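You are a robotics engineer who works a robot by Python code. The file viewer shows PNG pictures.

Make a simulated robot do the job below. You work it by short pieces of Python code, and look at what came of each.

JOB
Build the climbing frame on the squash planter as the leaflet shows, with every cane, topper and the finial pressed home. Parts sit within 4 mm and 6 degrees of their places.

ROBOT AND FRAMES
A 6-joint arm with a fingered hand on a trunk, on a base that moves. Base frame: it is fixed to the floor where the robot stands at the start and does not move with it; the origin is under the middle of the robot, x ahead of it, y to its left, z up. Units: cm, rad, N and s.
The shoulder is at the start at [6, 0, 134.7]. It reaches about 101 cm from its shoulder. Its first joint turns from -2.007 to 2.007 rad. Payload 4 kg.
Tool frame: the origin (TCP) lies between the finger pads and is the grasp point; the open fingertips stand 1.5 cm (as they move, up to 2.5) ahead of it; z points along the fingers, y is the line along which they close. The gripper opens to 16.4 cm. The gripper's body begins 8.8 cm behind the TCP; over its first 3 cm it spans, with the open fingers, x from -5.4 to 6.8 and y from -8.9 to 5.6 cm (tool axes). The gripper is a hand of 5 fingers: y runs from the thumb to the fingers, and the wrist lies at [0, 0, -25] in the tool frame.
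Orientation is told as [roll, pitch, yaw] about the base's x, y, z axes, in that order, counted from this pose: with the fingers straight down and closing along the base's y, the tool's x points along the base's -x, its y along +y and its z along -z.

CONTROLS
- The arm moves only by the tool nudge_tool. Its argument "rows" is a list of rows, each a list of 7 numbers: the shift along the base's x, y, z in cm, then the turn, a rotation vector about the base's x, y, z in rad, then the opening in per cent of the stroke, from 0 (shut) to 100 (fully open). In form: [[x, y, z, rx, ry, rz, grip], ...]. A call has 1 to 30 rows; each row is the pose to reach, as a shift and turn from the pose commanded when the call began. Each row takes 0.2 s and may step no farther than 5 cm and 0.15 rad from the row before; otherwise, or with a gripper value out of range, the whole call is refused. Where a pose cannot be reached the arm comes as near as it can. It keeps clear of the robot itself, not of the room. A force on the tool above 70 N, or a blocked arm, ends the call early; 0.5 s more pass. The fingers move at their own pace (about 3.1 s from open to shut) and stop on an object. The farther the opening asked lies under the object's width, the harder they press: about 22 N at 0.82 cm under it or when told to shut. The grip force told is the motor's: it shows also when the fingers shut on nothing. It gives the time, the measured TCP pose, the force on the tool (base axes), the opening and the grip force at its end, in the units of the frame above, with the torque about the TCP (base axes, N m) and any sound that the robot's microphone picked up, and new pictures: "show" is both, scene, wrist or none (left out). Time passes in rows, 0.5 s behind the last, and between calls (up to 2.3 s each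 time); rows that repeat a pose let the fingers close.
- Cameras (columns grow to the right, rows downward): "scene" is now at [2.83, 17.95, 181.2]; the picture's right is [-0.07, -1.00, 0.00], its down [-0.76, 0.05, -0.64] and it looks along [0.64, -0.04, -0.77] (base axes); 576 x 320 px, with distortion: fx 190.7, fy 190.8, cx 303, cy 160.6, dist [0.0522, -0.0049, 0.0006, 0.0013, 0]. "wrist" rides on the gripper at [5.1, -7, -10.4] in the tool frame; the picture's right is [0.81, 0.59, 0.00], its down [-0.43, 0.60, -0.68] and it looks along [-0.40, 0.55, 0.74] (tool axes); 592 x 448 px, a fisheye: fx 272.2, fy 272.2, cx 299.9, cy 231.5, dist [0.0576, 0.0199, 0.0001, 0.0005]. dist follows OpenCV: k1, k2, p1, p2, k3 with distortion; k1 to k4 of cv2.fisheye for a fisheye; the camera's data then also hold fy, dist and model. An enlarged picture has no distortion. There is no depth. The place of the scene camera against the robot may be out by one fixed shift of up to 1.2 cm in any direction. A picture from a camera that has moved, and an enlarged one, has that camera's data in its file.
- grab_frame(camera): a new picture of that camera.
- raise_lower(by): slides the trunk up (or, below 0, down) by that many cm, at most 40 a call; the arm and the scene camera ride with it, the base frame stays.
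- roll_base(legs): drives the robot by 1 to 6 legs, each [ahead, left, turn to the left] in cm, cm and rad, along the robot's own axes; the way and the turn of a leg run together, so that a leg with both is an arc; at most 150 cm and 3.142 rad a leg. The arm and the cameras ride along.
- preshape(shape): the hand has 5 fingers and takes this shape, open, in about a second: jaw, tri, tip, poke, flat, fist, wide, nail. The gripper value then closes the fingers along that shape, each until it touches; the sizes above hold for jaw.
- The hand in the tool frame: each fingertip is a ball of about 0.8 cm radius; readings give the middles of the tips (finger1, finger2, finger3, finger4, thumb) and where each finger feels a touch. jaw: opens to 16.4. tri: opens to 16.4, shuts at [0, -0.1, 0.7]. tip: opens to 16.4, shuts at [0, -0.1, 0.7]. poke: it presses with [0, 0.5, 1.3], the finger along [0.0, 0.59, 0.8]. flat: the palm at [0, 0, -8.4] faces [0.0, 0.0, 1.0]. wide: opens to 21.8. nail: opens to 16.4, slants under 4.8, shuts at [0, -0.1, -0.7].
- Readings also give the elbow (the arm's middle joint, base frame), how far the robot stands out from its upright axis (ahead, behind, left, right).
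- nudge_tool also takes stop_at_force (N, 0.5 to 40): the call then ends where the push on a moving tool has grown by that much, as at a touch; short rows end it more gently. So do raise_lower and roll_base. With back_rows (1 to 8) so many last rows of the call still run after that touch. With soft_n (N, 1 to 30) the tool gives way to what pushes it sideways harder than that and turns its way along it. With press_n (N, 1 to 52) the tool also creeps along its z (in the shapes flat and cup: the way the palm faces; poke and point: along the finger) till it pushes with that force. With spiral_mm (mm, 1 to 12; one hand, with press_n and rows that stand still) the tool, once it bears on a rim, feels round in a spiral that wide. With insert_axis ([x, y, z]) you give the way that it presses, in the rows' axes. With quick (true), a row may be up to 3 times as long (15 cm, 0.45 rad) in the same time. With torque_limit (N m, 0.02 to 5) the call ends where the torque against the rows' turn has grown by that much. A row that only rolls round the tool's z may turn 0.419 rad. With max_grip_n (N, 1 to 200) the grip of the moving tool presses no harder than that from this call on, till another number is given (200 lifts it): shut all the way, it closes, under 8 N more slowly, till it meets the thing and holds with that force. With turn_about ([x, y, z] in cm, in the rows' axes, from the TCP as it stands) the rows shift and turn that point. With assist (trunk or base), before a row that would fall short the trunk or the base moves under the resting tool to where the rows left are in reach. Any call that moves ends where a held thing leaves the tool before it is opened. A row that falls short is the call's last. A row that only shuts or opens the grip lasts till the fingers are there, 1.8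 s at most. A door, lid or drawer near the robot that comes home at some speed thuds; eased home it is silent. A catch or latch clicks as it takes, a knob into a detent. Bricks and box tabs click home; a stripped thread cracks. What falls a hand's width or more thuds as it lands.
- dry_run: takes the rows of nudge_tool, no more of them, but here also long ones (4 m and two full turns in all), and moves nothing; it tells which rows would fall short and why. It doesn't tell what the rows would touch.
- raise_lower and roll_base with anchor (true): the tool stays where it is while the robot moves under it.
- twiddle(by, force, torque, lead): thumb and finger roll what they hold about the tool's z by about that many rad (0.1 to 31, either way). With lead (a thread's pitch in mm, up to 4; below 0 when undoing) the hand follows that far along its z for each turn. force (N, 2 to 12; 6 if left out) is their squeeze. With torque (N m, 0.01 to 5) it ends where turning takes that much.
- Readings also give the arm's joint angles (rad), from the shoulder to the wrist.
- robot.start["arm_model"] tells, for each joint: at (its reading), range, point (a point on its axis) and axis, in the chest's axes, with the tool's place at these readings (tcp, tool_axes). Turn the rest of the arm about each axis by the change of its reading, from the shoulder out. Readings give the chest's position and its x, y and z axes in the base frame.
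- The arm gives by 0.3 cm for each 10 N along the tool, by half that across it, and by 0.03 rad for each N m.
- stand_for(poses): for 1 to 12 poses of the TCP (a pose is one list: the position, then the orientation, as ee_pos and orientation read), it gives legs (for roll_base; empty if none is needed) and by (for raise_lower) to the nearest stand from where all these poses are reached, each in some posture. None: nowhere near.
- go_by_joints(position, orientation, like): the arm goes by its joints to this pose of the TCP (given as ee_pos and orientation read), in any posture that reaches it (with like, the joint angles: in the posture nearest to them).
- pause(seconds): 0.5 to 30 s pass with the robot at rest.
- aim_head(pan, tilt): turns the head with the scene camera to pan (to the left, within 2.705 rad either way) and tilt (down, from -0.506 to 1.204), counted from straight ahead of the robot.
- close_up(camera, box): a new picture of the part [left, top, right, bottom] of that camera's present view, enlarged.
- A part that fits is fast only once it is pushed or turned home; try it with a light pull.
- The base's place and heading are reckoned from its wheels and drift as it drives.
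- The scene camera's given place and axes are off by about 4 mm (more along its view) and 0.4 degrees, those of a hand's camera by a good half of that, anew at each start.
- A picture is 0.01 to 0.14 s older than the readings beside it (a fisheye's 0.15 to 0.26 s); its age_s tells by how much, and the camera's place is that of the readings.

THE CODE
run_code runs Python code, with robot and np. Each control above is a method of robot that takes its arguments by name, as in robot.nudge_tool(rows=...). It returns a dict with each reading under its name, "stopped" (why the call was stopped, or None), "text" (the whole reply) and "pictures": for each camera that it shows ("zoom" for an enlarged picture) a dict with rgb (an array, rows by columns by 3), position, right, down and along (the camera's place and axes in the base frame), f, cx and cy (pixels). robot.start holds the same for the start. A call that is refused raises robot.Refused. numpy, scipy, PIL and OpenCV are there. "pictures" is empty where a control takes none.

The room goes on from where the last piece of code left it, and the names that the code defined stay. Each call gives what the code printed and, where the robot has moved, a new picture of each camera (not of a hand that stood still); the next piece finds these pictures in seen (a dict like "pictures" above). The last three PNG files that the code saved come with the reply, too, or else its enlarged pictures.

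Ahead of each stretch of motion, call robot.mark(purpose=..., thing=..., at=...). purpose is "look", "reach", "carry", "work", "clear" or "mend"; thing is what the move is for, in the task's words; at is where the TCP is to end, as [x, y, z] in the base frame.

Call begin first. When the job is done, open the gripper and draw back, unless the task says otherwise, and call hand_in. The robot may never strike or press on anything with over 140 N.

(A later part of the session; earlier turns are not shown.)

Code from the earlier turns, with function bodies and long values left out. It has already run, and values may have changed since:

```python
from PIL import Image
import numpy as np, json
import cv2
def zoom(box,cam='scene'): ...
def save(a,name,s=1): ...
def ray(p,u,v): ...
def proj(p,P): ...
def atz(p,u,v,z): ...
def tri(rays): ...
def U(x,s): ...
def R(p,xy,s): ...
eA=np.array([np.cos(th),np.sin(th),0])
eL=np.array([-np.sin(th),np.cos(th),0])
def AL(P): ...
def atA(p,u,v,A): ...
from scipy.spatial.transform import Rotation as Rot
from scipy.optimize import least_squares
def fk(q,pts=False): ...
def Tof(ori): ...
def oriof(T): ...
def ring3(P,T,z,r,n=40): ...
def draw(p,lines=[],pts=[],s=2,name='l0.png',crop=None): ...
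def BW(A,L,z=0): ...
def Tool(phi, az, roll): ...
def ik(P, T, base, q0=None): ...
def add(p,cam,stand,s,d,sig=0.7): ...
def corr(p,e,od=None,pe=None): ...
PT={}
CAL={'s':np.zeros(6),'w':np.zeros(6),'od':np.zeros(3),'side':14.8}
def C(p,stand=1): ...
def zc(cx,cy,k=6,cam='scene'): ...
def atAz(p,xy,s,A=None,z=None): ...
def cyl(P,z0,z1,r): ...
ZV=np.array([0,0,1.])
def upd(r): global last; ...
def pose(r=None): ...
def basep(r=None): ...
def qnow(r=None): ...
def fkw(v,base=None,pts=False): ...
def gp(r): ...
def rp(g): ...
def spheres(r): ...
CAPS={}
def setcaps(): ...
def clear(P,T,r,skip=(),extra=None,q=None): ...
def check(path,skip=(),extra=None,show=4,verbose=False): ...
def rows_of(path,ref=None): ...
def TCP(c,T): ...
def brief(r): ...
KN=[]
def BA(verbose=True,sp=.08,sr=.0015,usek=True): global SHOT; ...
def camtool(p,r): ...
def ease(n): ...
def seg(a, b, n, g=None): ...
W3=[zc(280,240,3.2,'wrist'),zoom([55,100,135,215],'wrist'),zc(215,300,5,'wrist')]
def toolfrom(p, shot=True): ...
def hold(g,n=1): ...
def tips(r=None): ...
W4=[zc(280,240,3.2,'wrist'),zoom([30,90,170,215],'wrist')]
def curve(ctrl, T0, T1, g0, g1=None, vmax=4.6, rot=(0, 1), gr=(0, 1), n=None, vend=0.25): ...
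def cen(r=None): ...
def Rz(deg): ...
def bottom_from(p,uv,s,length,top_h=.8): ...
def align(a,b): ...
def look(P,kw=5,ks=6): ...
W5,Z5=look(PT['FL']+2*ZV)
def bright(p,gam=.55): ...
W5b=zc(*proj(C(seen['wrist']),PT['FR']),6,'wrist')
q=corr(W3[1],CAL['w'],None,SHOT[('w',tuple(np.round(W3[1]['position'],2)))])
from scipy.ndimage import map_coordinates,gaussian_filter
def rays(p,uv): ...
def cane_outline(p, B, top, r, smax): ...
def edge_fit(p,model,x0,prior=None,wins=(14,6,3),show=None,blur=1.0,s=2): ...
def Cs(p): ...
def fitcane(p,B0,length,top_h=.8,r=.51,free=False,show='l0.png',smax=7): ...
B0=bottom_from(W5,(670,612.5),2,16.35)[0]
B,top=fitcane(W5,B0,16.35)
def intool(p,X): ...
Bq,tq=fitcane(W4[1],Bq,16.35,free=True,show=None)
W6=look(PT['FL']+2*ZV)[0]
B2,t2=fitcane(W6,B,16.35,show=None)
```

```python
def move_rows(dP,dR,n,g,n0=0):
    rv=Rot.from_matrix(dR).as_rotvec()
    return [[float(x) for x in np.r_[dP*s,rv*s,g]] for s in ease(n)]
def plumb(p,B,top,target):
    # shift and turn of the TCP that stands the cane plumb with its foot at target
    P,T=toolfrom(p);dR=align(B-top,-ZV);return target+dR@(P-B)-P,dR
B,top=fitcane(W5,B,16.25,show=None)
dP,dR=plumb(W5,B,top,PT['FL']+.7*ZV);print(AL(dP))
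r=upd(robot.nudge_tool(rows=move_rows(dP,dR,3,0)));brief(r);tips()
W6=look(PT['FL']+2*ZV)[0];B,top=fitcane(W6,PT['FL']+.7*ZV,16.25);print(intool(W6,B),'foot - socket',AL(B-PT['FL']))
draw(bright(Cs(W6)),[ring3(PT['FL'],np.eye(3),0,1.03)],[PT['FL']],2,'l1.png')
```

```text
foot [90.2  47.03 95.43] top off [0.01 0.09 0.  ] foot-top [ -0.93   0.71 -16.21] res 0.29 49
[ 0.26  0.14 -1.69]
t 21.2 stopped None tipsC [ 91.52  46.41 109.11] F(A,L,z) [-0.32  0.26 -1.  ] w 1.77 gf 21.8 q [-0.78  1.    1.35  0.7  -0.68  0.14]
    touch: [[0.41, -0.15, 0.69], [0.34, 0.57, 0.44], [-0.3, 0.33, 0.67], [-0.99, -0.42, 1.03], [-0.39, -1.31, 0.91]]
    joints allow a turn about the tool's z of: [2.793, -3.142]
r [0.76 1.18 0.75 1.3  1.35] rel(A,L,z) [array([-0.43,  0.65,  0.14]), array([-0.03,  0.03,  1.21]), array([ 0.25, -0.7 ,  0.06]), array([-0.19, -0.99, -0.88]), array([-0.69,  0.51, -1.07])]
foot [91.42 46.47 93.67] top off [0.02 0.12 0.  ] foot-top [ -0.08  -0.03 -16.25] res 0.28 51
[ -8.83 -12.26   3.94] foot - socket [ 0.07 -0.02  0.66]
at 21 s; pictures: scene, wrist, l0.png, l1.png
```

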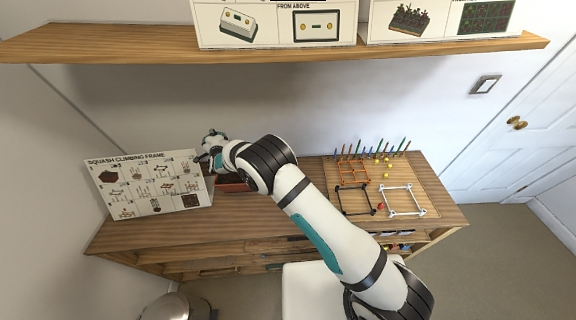

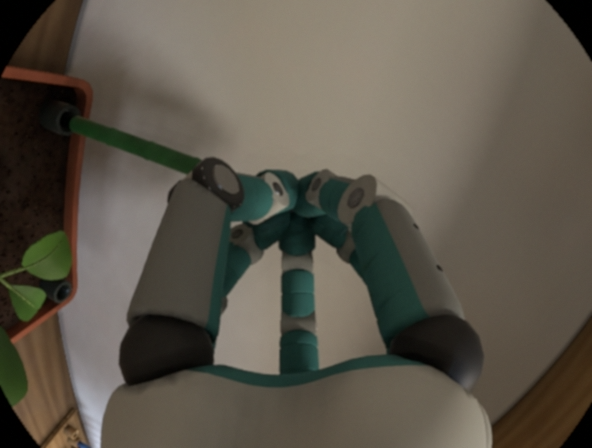

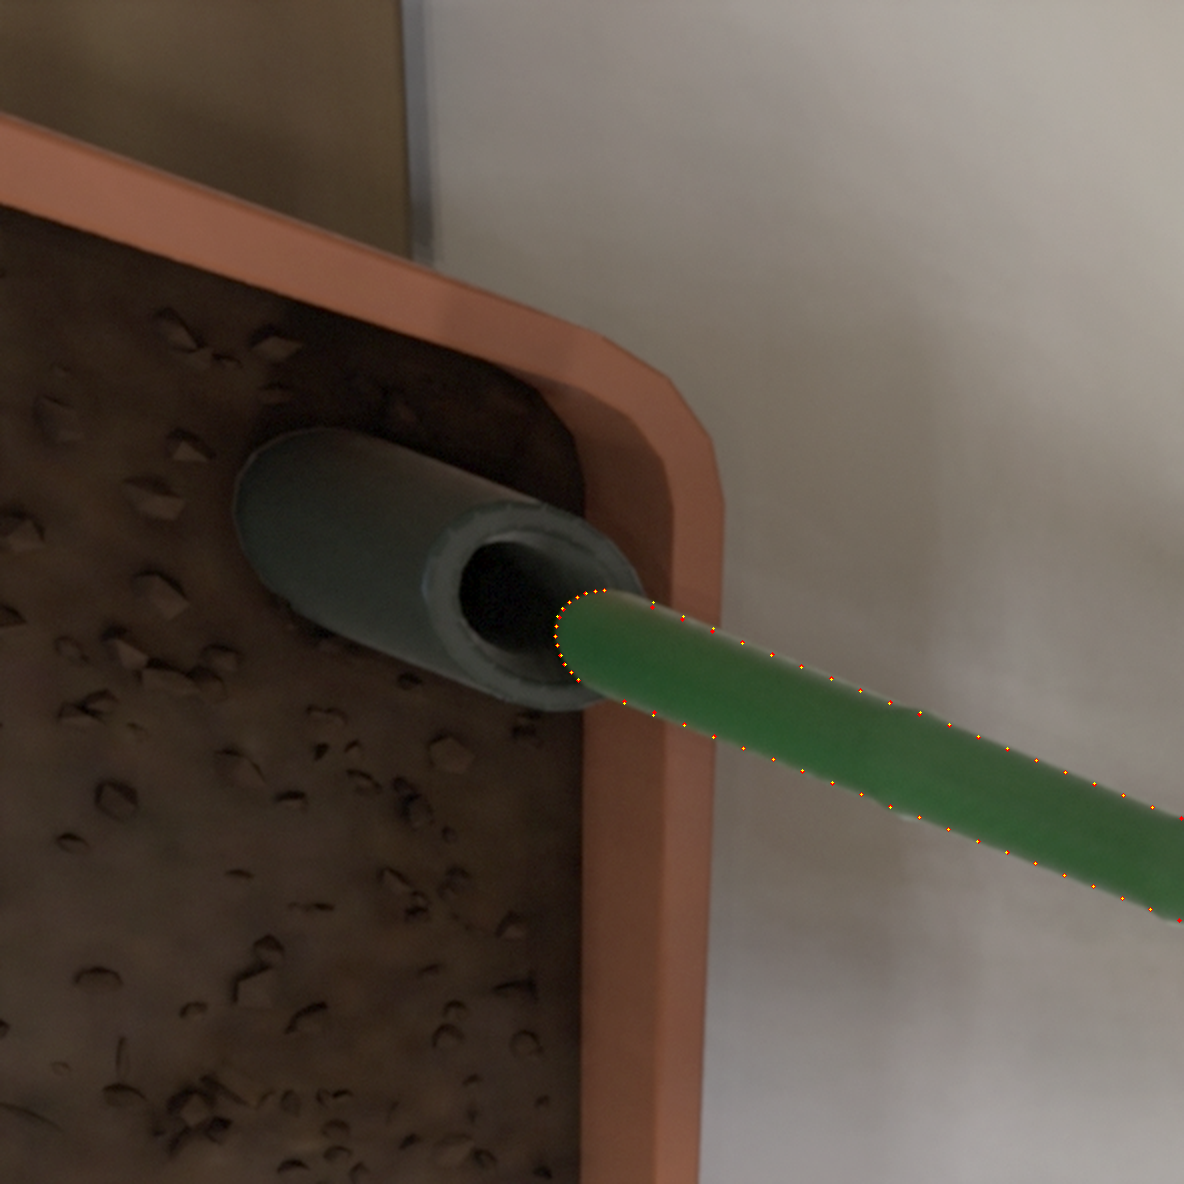

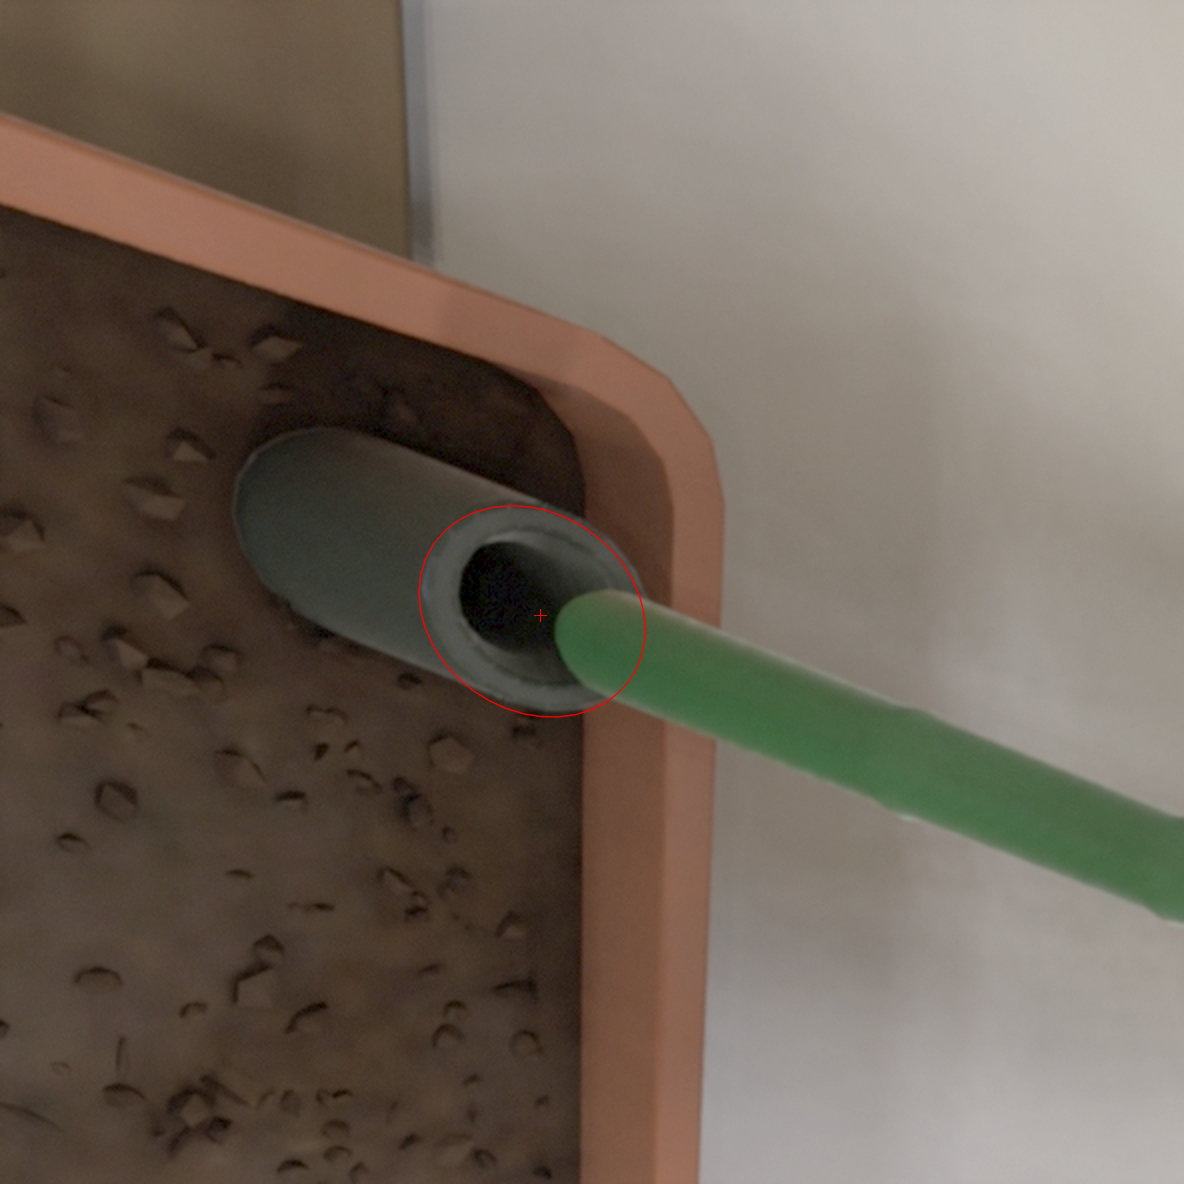

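```python
def down(dz,step,g=0,dxy=np.zeros(3)):
    n=int(np.ceil(abs(dz)/step));return [[float(x) for x in np.r_[dxy*min(1,(i+1)/1.)+ZV*(-dz*(i+1)/n),0,0,0,g]] for i in range(n)]
z0=cen()[2]
r=upd(robot.nudge_tool(rows=down(3.2,.4),stop_at_force=5));brief(r);tips();print('went',z0-cen()[2],r['ft_torque'])
W7=look(PT['FL']+2*ZV)[0];draw(bright(Cs(W7)),[ring3(PT['FL'],np.eye(3),0,1.03)],[PT['FL']],2,'l1.png')
```

```text
t 23.3 stopped stopped in row 8: the force on the tool changed by as much as was asked; the commanded pose now lies on the row's line, as far along as the tool got tipsC [ 91.45  46.47 106.84] F(A,L,z) [-0.58 -2.61 -0.9 ] w 1.76 gf 22.0 q [-0.78  1.05  1.33  0.68 -0.7   0.17]
    touch: [[0.41, -0.2, 0.68], [0.3, 0.49, 0.47], [-0.24, 0.22, 0.68], [-1.01, -0.66, 1.09], [-0.38, -1.3, 0.89]]
    joints allow a turn about the tool's z of: [2.793, -3.142]
    heard: snap
    stopped in row 8: the force on the tool changed by as much as was asked; the commanded pose now lies on the row's line, as far along as the tool got
r [0.87 1.18 0.77 1.31 1.57] rel(A,L,z) [array([-0.45,  0.76,  0.05]), array([-0.03,  0.02,  1.21]), array([ 0.12, -0.78,  0.07]), array([-0.06, -0.95, -0.91]), array([-0.85,  0.68, -1.17])]
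went 2.268030364681735 [0.06, -0.01, -0.01]
at 23 s; pictures: scene, wrist, l1.png
```

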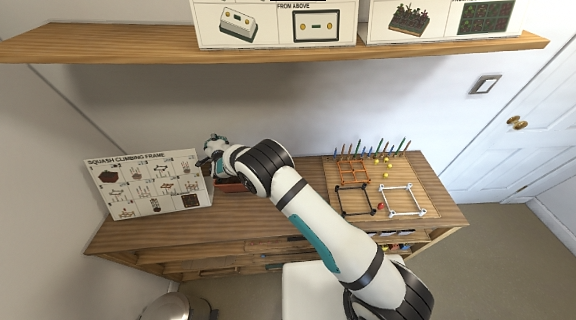

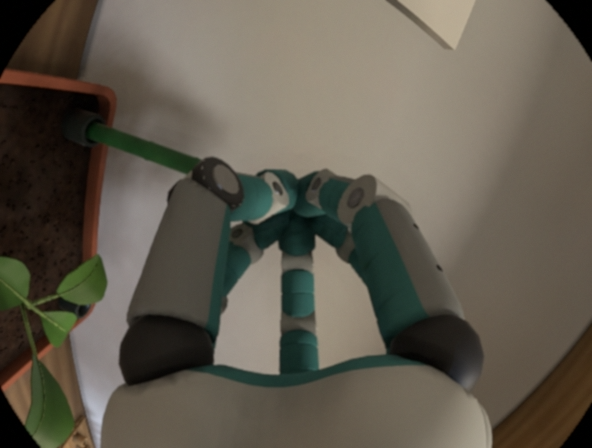

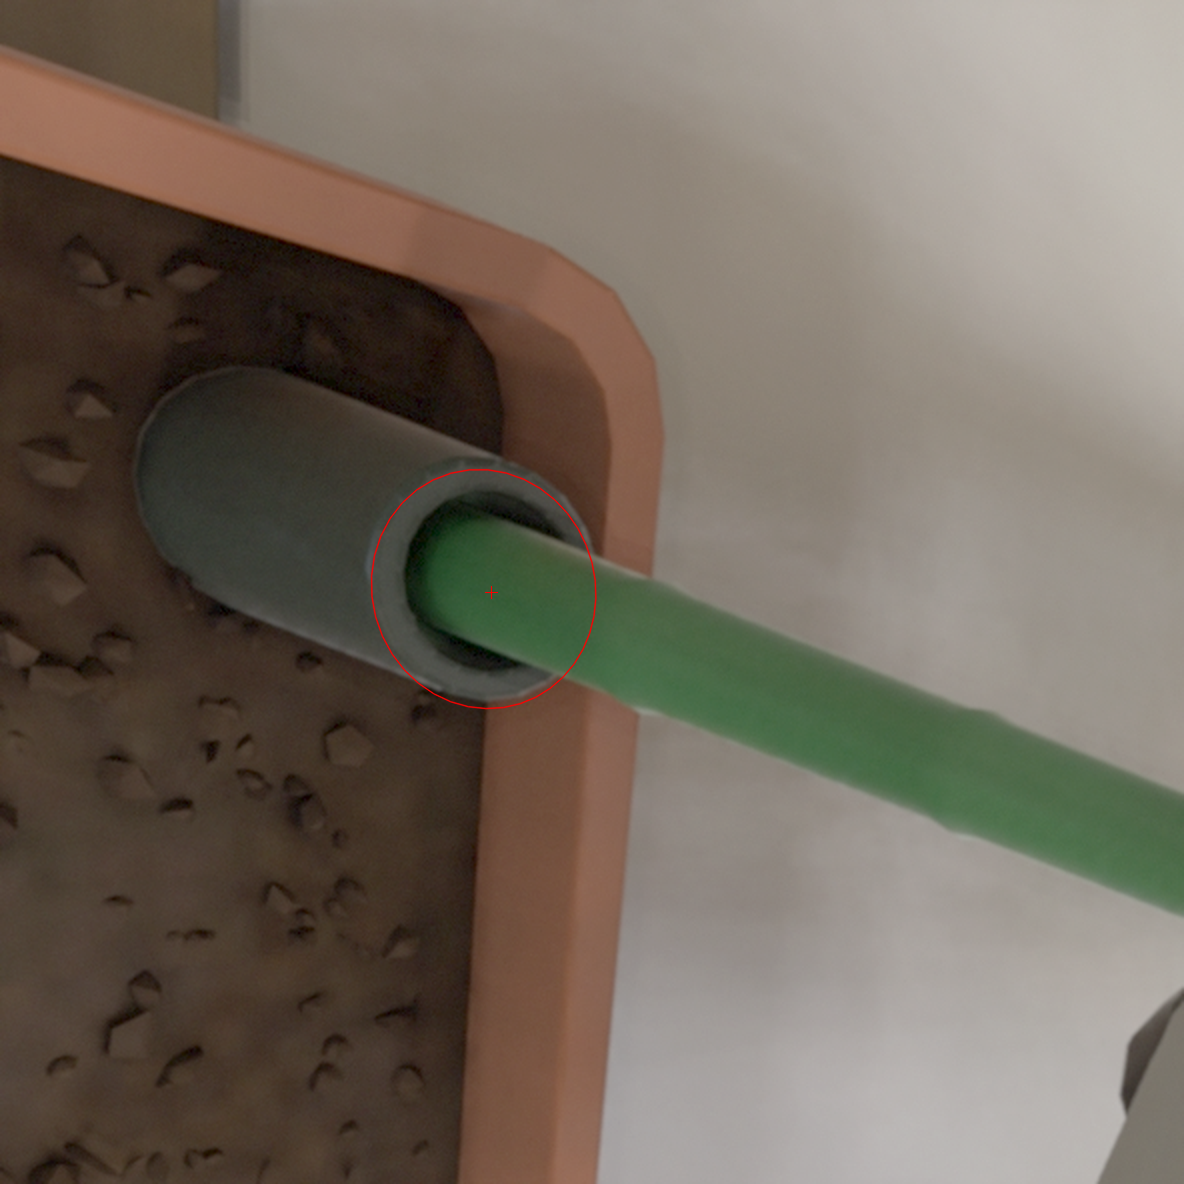

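```python
robot.mark(purpose='work',thing='green cane',at=pose()[0].tolist())
z0=cen()[2]
r=upd(robot.nudge_tool(rows=down(.8,.2),stop_at_force=12));brief(r);print('went',z0-cen()[2])
r=upd(robot.nudge_tool(rows=down(-.6,.2),stop_at_force=4));brief(r);print('went',z0-cen()[2]);tips()
```

```text
t 24.6 stopped None tipsC [ 91.45  46.47 106.81] F(A,L,z) [-1.09  0.96 10.5 ] w 1.71 gf 21.9 q [-0.78  1.06  1.32  0.68 -0.7   0.17]
    touch: [[0.43, -0.22, 0.64], [0.37, 0.47, 0.5], [-0.29, 0.31, 0.71], [-0.99, -0.42, 1.16], [-0.4, -1.27, 0.88]]
    joints allow a turn about the tool's z of: [2.793, -3.142]
went 0.036026224437748056
t 25.7 stopped None tipsC [ 91.45  46.45 106.83] F(A,L,z) [-0.24  0.67  1.5 ] w 1.72 gf 21.8 q [-0.78  1.05  1.33  0.68 -0.7   0.17]
    touch: [[0.4, -0.22, 0.75], [0.33, 0.49, 0.45], [-0.25, 0.21, 0.77], [-0.99, -0.67, 1.03], [-0.47, -1.3, 0.94]]
    joints allow a turn about the tool's z of: [2.793, -3.142]
went 0.011209077621231245
r [0.76 1.18 0.77 1.32 1.58] rel(A,L,z) [array([-0.41,  0.64,  0.21]), array([-0.03,  0.03,  1.21]), array([ 0.12, -0.77,  0.07]), array([-0.17, -0.96, -0.94]), array([-0.81,  0.67, -1.21])]
at 26 s; pictures: scene, wrist
```

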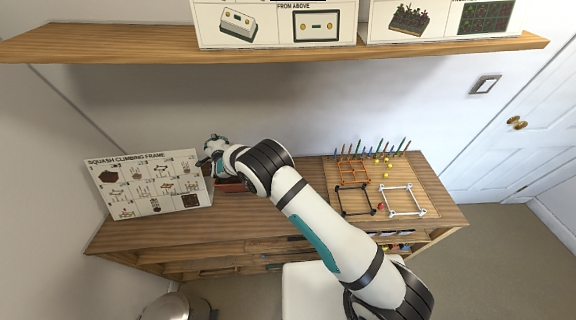

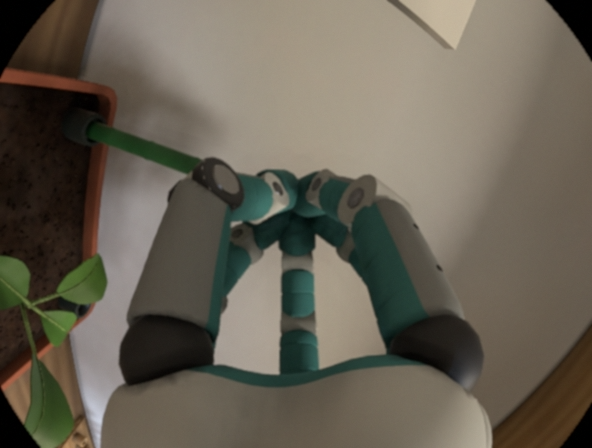

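```python
r=upd(robot.nudge_tool(rows=down(-.55,.3)));brief(r);print('went',z0-cen()[2])
```

```text
t 26.6 stopped None tipsC [ 91.35  46.38 106.84] F(A,L,z) [-0.25  1.56 -8.1 ] w 1.74 gf 18.0 q [-0.78  1.04  1.34  0.68 -0.69  0.17]
    touch: [[0.4, -0.33, 0.69], [0.36, 0.48, 0.5], [-0.2, 0.02, 0.62], [-0.99, -0.67, 1.24], [-0.41, -1.41, 0.99]]
    joints allow a turn about the tool's z of: [2.793, -3.142]
went 0.005947353804032218
at 27 s; pictures: scene, wrist
```

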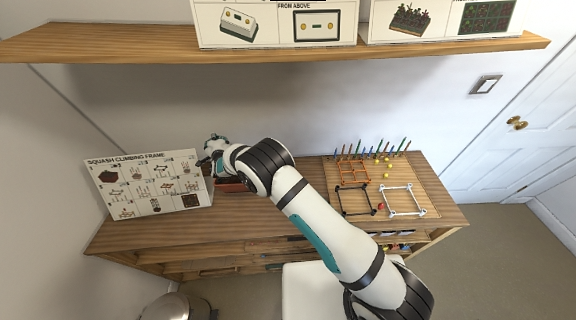

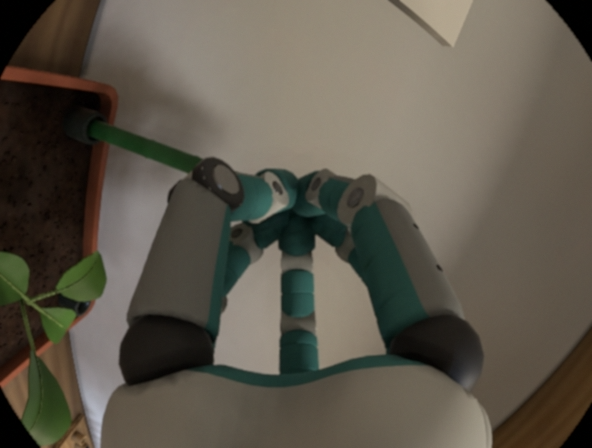

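```python
def avgpose(a,b,w=.5):
    return a[0]*(1-w)+b[0]*w,Rot.from_rotvec(Rot.from_matrix(b[1]@a[1].T).as_rotvec()*w).as_matrix()@a[1]
def wristpic(): return robot.grab_frame(camera='wrist')['pictures']['wrist']
def here():
    return avgpose(pose(),toolfrom(wristpic(),False))
def run(path,ref,**kw):
    rows=rows_of(path,ref);r=None
    assert len(rows)<=30,len(rows)
    r=upd(robot.nudge_tool(rows=rows,**kw));brief(r);return r
def flat(T): h=T[:,2]*[1,1,0];return h/np.linalg.norm(h)
def graspc(n,T): return PT[n]-1.0*ZV+.1*flat(T)
def placed(name,P,top): CAPS[name]=(np.r_[P[:2],P[2]],np.r_[P[:2],top-.4],.5)
def leave_and_reach(n,az,ref,rop=3.0,zc_=None,go=True,via=None):
    P,T=ref;c0=P+.7*T[:,2];T1=Tool(11,az,54);cg=graspc(n,T1);g=gp(rop);h0=flat(T);h1=flat(T1)
    op=[(P,T,g)]
    zc_=zc_ or max(c0[2]+1,cg[2]+6)
    ctrl=[c0,c0-5*h0+1*ZV]+(via or [BW(84,AL(c0)[1]-14,zc_)])+[np.r_[(cg-9*h1)[:2],cg[2]+2.5],cg-4*h1,cg]
    path=curve(ctrl,T,T1,g,rot=(.08,.85),vend=.15)
    Q=check(path,skip=(n,));return op,path
placed('gFL',PT['FL'],107.7)
ref=here();ref=(ref[0]+.45*ZV,ref[1])
op,path=leave_and_reach('c5',-5,ref)
```

```text
rows 21 max dq 0.14 ik err 0.0 min|q5| 0.72 q end [ 0.37  1.02  1.79 -0.32 -1.06  0.73] clear [('c4', (1.0, 20)), ('gFL', (1.4, 0)), ('c6', (2.4, 20)), ('wall', (3.3, 20))]
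at 27 s; pictures: none, as the robot has not moved
```

```python
def release(ref,g,thing,n=1):
    robot.mark(purpose='clear',thing=thing,at=(ref[0]-5*flat(ref[1])).tolist())
    r=upd(robot.nudge_tool(rows=hold(g,n)));brief(r)
release(ref,gp(3.0),'green cane')
ref=here();op,path=leave_and_reach('c5',-5,ref)
robot.mark(purpose='reach',thing='green cane',at=path[-1][0].tolist())
run(path,ref)
def pinview(n,show='l0.png'):
    p=zc(280,240,3.2,'wrist');draw(C(p),[],[PT[n]],1.5,show);return p
W8=pinview('c5')
Z6=zc(230,160,6);draw(C(Z6),[],[PT['FL'],np.r_[PT['FL'][:2],107.7]],2.5,'l1.png')
```

```text
t 28.7 stopped None tipsC [ 91.31  46.38 106.89] F(A,L,z) [ 0.23 -0.22  0.1 ] w 4.47 gf 0.0 q [-0.78  1.04  1.33  0.69 -0.69  0.16]
    mean force: [-1.17, -0.55, -1.54]
    joints allow a turn about the tool's z of: [2.793, -3.142]
rows 21 max dq 0.14 ik err 0.0 min|q5| 0.72 q end [ 0.37  1.02  1.79 -0.32 -1.06  0.73] clear [('c4', (1.0, 20)), ('gFL', (1.4, 0)), ('c6', (2.4, 20)), ('plant', (3.1, 0))]
t 33.9 stopped None tipsC [ 93.71 -26.59  98.51] F(A,L,z) [-0.51  0.8  -0.1 ] w 4.47 gf 0.1 q [ 0.36  1.    1.81 -0.3  -1.06  0.72]
    joints allow a turn about the tool's z of: [2.269, -3.665]
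at 34 s; pictures: scene, wrist, l0.png, l1.png
```

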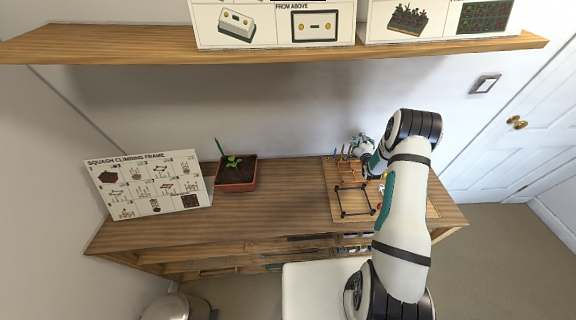

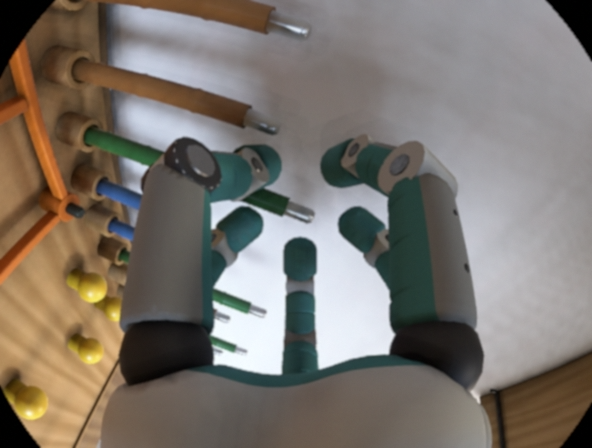

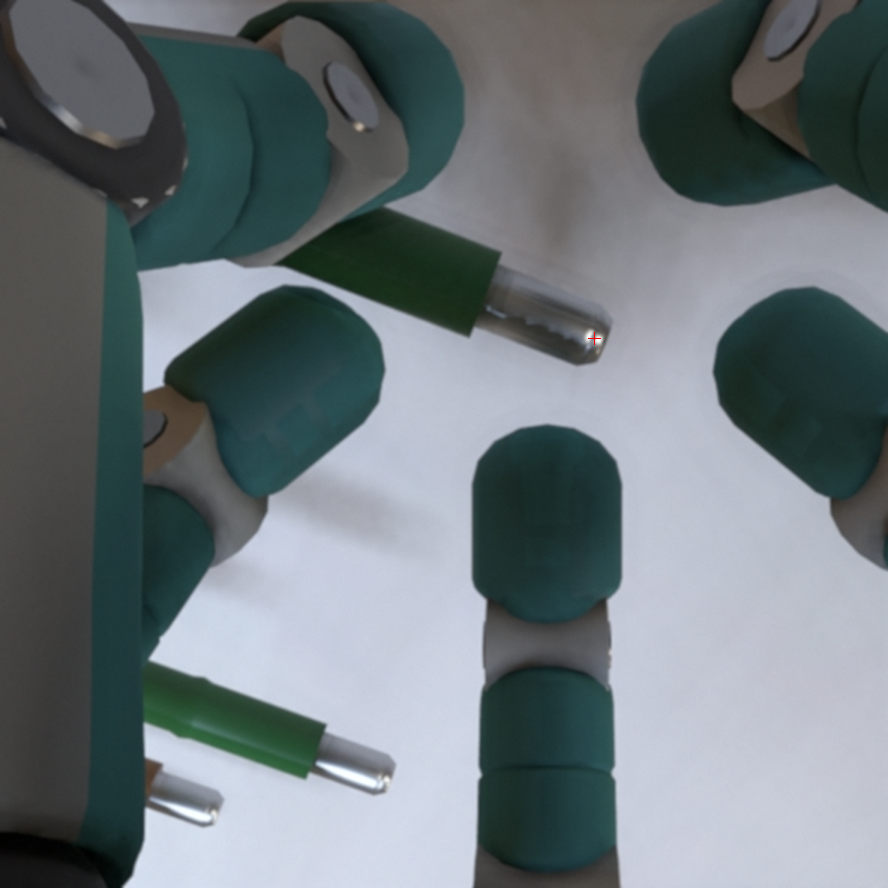

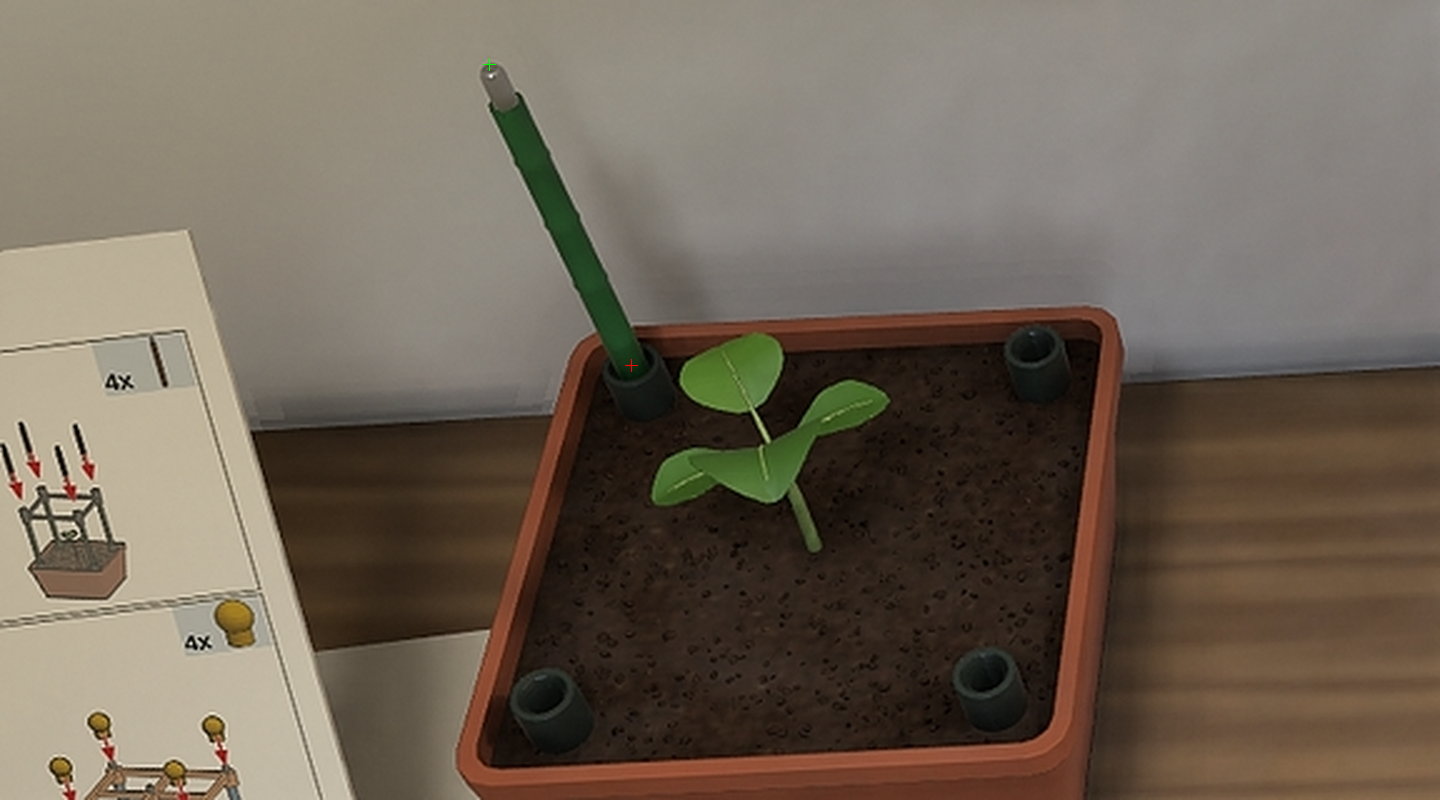

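```python
def grip_cane(dP=np.zeros(3),g=None):
    rows=[]
    if np.linalg.norm(dP)>.08: rows.append([float(x) for x in np.r_[dP,0,0,0,g if g is not None else gp(3.0)]])
    else: dP=np.zeros(3)
    rows+=[[float(x) for x in np.r_[dP,0,0,0,0]]]*3
    r=upd(robot.nudge_tool(rows=rows));brief(r);tips()
LEN={'g':16.25,'n':13.25,'b':10.25}
def carry_cane(n,sock,az,kind,hover=1.5,via=None,ref=None,lift=4.0):
    ref=ref or here();P,T=ref;c0=P+.7*T[:,2]
    az0=np.degrees(np.arctan2(flat(T)@eL,flat(T)@eA));T1=Rz(az-az0)@T
    cg=sock+(hover+LEN[kind]-.8)*ZV
    via=via or [BW(min(89,AL(cg)[0]+3),AL(cg)[1]-22,cg[2]+2),cg+BW(0,-3,5)]
    path=curve([c0,c0+(lift+1.5)*ZV,c0+BW(-5,3,lift+5)]+via+[cg+2*ZV,cg],T,T1,0,rot=(.12,.9))
    L_=LEN[kind];ex=np.array([np.r_[np.array([0,0,.7])+T.T@(-ZV*(L_-.8-.5)*t),.5] for t in (.3,.5,.7,.85,1)])
    CAPS.pop(n,None);check(path[3:],extra=ex,show=5);return path,ref
grip_cane(-.35*ZV)
path,ref=carry_cane('c5',PT['FR'],15,'g')
print([AL(p[0]+.7*p[1][:,2]) for p in path[:7]])
```

```text
t 35.8 stopped None tipsC [ 93.79 -26.64  98.11] F(A,L,z) [ 0.54 -0.26  0.4 ] w 1.84 gf 0.1 q [ 0.36  1.01  1.8  -0.3  -1.06  0.72]
    mean force: [-0.01, 0.11, 0.05]
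    touch: [[0.46, 0.11, 0.68], -, [-0.19, 0.5, 0.65], -, [-0.48, -1.54, 0.89]]
    joints allow a turn about the tool's z of: [2.269, -3.665]
r [1.13 1.94 1.14 2.14 2.  ] rel(A,L,z) [array([0.14, 1.06, 0.37]), array([ 0.38, -0.07,  1.9 ]), array([-0.07, -1.09,  0.32]), array([-0.47, -1.17, -1.72]), array([-0.22,  1.19, -1.59])]
rows 15 max dq 0.29 ik err 0.0 min|q5| 0.78 q end [-0.64  0.82  1.71  0.52 -0.82  0.33] clear [('planter', (1.2, 14)), ('c4', (3.1, 0)), ('plant', (3.4, 14)), ('c3', (3.7, 1)), ('c2', (4.0, 2))]
[array([ 93.62, -26.57,  99.89]), array([ 93.12, -26.27, 102.5 ]), array([ 91.29, -25.17, 105.28]), array([ 89.62, -21.47, 106.86]), array([ 89.1 , -17.14, 107.82]), array([ 88.89, -12.74, 108.61]), array([ 88.84,  -8.32, 109.3 ])]
at 36 s; pictures: scene, wrist
```

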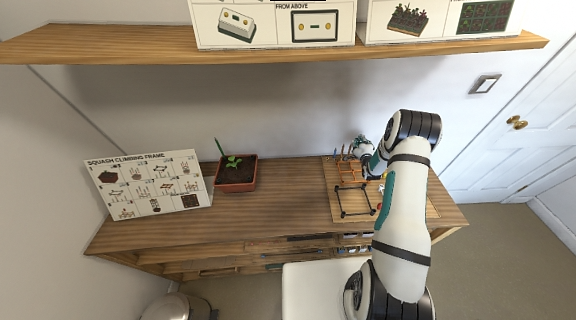

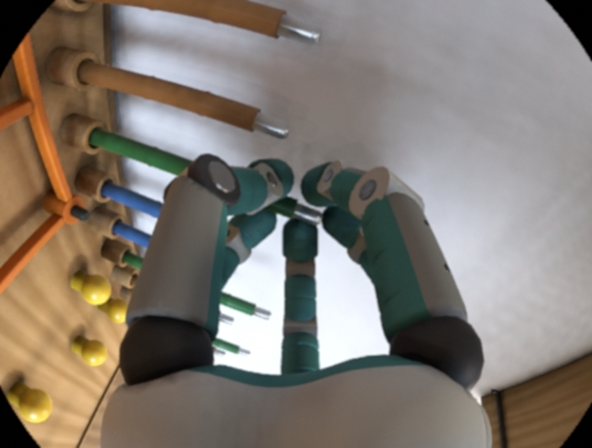

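```python
def carry_cane(n,sock,az,kind,hover=1.5,via=None,ref=None,lift=4.0,wait=3):
    ref=ref or here();P,T=ref;c0=P+.7*T[:,2]
    az0=np.degrees(np.arctan2(flat(T)@eL,flat(T)@eA));T1=Rz(az-az0)@T
    cg=sock+(hover+LEN[kind]-.8)*ZV
    via=via or [BW(min(88,AL(cg)[0]+3),AL(cg)[1]-22,cg[2]+2.5),cg+BW(0,-3,5)]
    path=curve([c0,c0+3*ZV,c0+(lift+2.5)*ZV,c0+BW(-5,3,lift+6)]+via+[cg+2*ZV,cg],T,T1,0,rot=(.12,.9))
    path=[(P+.5*ZV,T,0)]+path
    L_=LEN[kind];ex=np.array([np.r_[np.array([0,0,.7])+T.T@(-ZV*(L_-.8-.5)*t),.5] for t in (.3,.5,.7,.85,1)])
    CAPS.pop(n,None);check(path[3:],extra=ex,show=5);return [(P,T,0)]*wait+path,ref
path,ref=carry_cane('c5',PT['FR'],15,'g')
robot.mark(purpose='carry',thing='green cane',at=(path[-1][0]-3*ZV).tolist())
run(path,ref);tips()
def measure(sockname,kind,kw=4.5,rs=1.03,h=1.5):
    S_=PT[sockname];p=look(S_+2*ZV,kw)[0]
    draw(bright(Cs(p)),[ring3(S_,np.eye(3),0,rs)],[S_],2,'l1.png');return p
W9=measure('FR','g')
```

```text
rows 16 max dq 0.21 ik err 0.0 min|q5| 0.78 q end [-0.64  0.82  1.71  0.52 -0.82  0.33] clear [('planter', (1.2, 15)), ('c4', (2.4, 0)), ('plant', (3.4, 15)), ('c3', (3.6, 2)), ('c2', (4.2, 3))]
t 41.4 stopped None tipsC [ 91.19  32.19 110.19] F(A,L,z) [ 0.24 -0.67 -0.5 ] w 1.76 gf 15.8 q [-0.64  0.81  1.72  0.51 -0.83  0.34]
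    touch: [[0.36, -0.08, 0.54], [0.53, 0.84, 0.39], [-0.32, 0.39, 0.48], [-1.13, -0.69, 0.61], [-0.42, -1.29, 0.73]]
    joints allow a turn about the tool's z of: [2.618, -3.316]
r [0.81 1.5  0.92 1.62 1.57] rel(A,L,z) [array([-0.31,  0.73,  0.22]), array([ 0.03, -0.  ,  1.52]), array([ 0.2 , -0.86,  0.25]), array([-0.17, -1.09, -1.21]), array([-0.67,  0.73, -1.24])]
at 41 s; pictures: scene, wrist, l1.png
```

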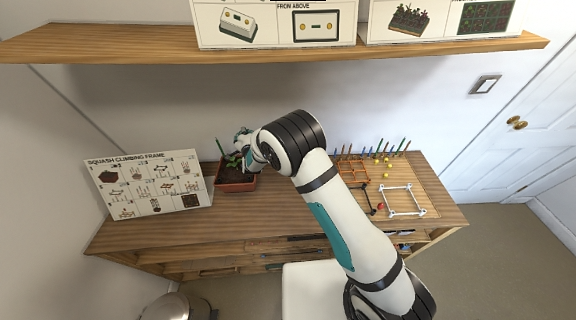

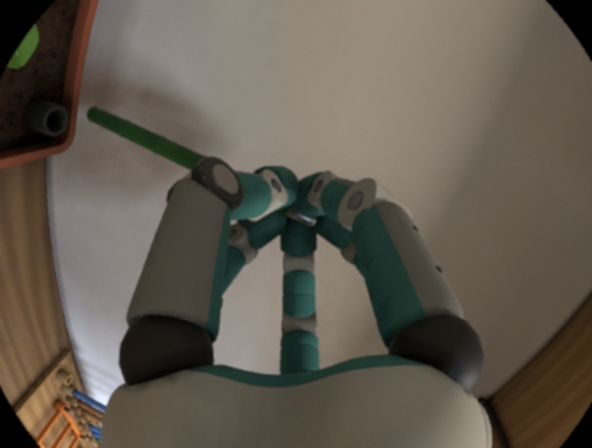

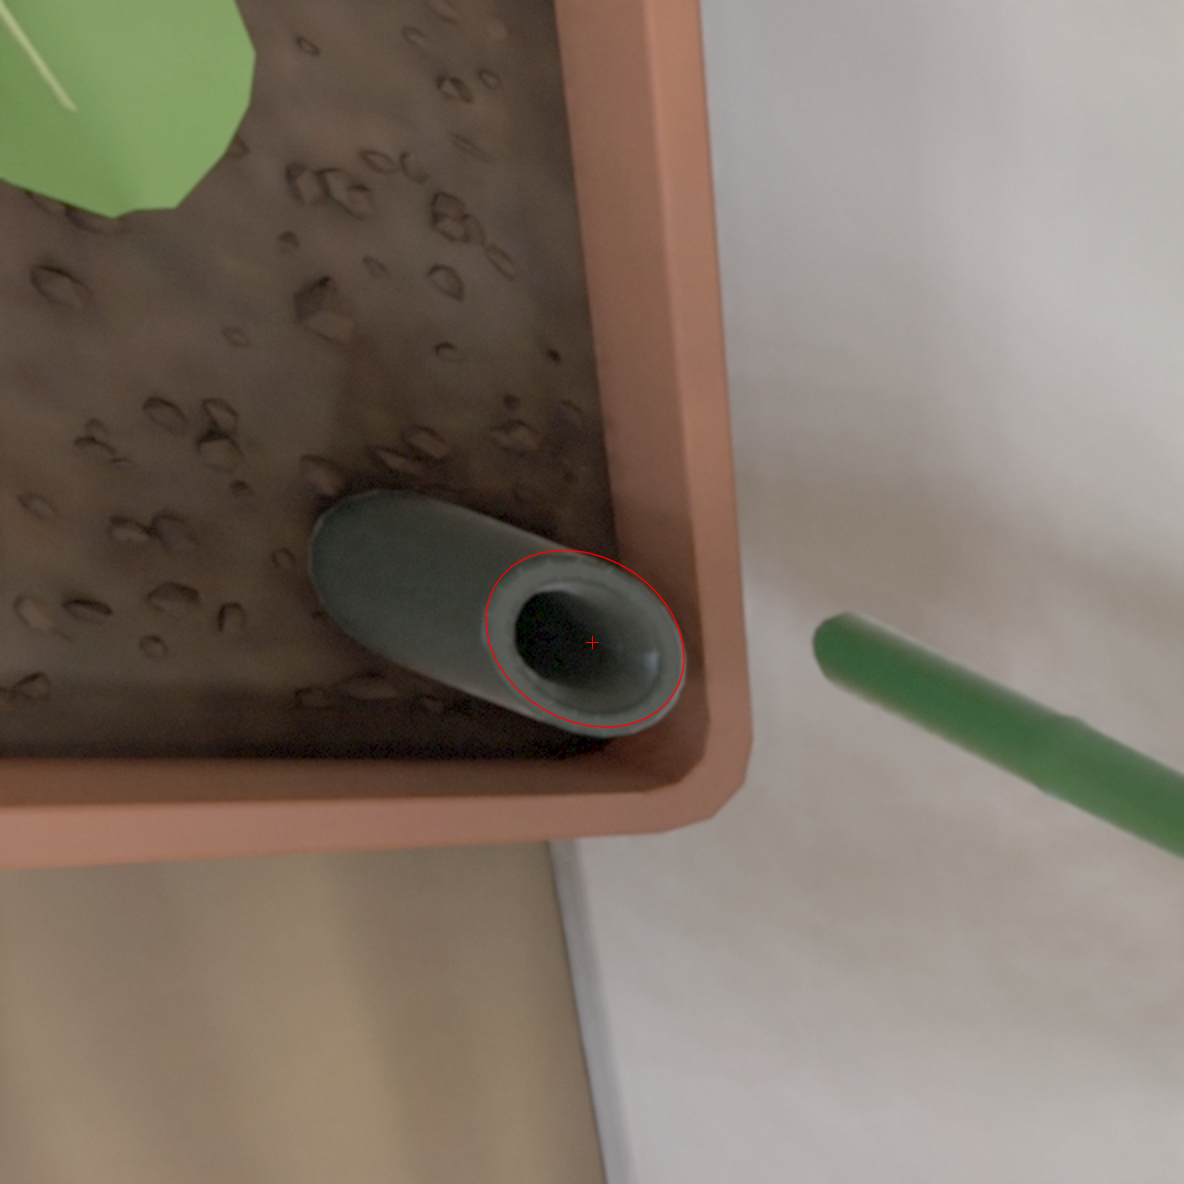

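```python
W9t=zc(290,215,5,'wrist');P,T=toolfrom(W9t)
draw(bright(Cs(W9t)),[],[P+.7*T[:,2],P+.7*T[:,2]+.8*ZV],2,'l2.png')
W9c=zoom([70,80,210,200],'wrist')
B0=bottom_from(W9,(845,650),2,16.25)[0];print(AL(B0))
def fitcane(p,B0,length,top_h=.8,r=.51,free=False,show='l0.png',smax=7,st=.15,top0=None):
    q=Cs(p);P,T=toolfrom(p);top=P+.7*T[:,2]+top_h*ZV if top0 is None else top0
    m=lambda x:cane_outline(q,x[:3],top+x[3:6],r,smax)
    pr=lambda x:np.r_[x[3:5]/st,x[5]/.001,(np.linalg.norm(x[:3]-top-x[3:6])-length)/(3 if free else .01)]
    x,e,n=edge_fit(q,m,np.r_[B0,0,0,0],pr,show=show)
    print('foot',AL(x[:3]),'top off',AL(x[3:6]),'foot-top',AL(x[:3]-top-x[3:6]),'res',round(e,2),n);return x[:3],top+x[3:6]
B,top=fitcane(W9c,B0,16.25,smax=10,free=True);B,top=fitcane(W9c,B0,16.25,smax=10)
```

```text
[92.64 32.79 94.78]
foot [92.9  32.71 94.65] top off [-1.18  0.23 -0.  ] foot-top [  3.01   0.39 -16.29] res 0.28 56
foot [92.66 32.79 94.89] top off [-0.87  0.12 -0.  ] foot-top [  2.47   0.58 -16.05] res 0.26 56
at 41 s; pictures: l2.png, l0.png
```

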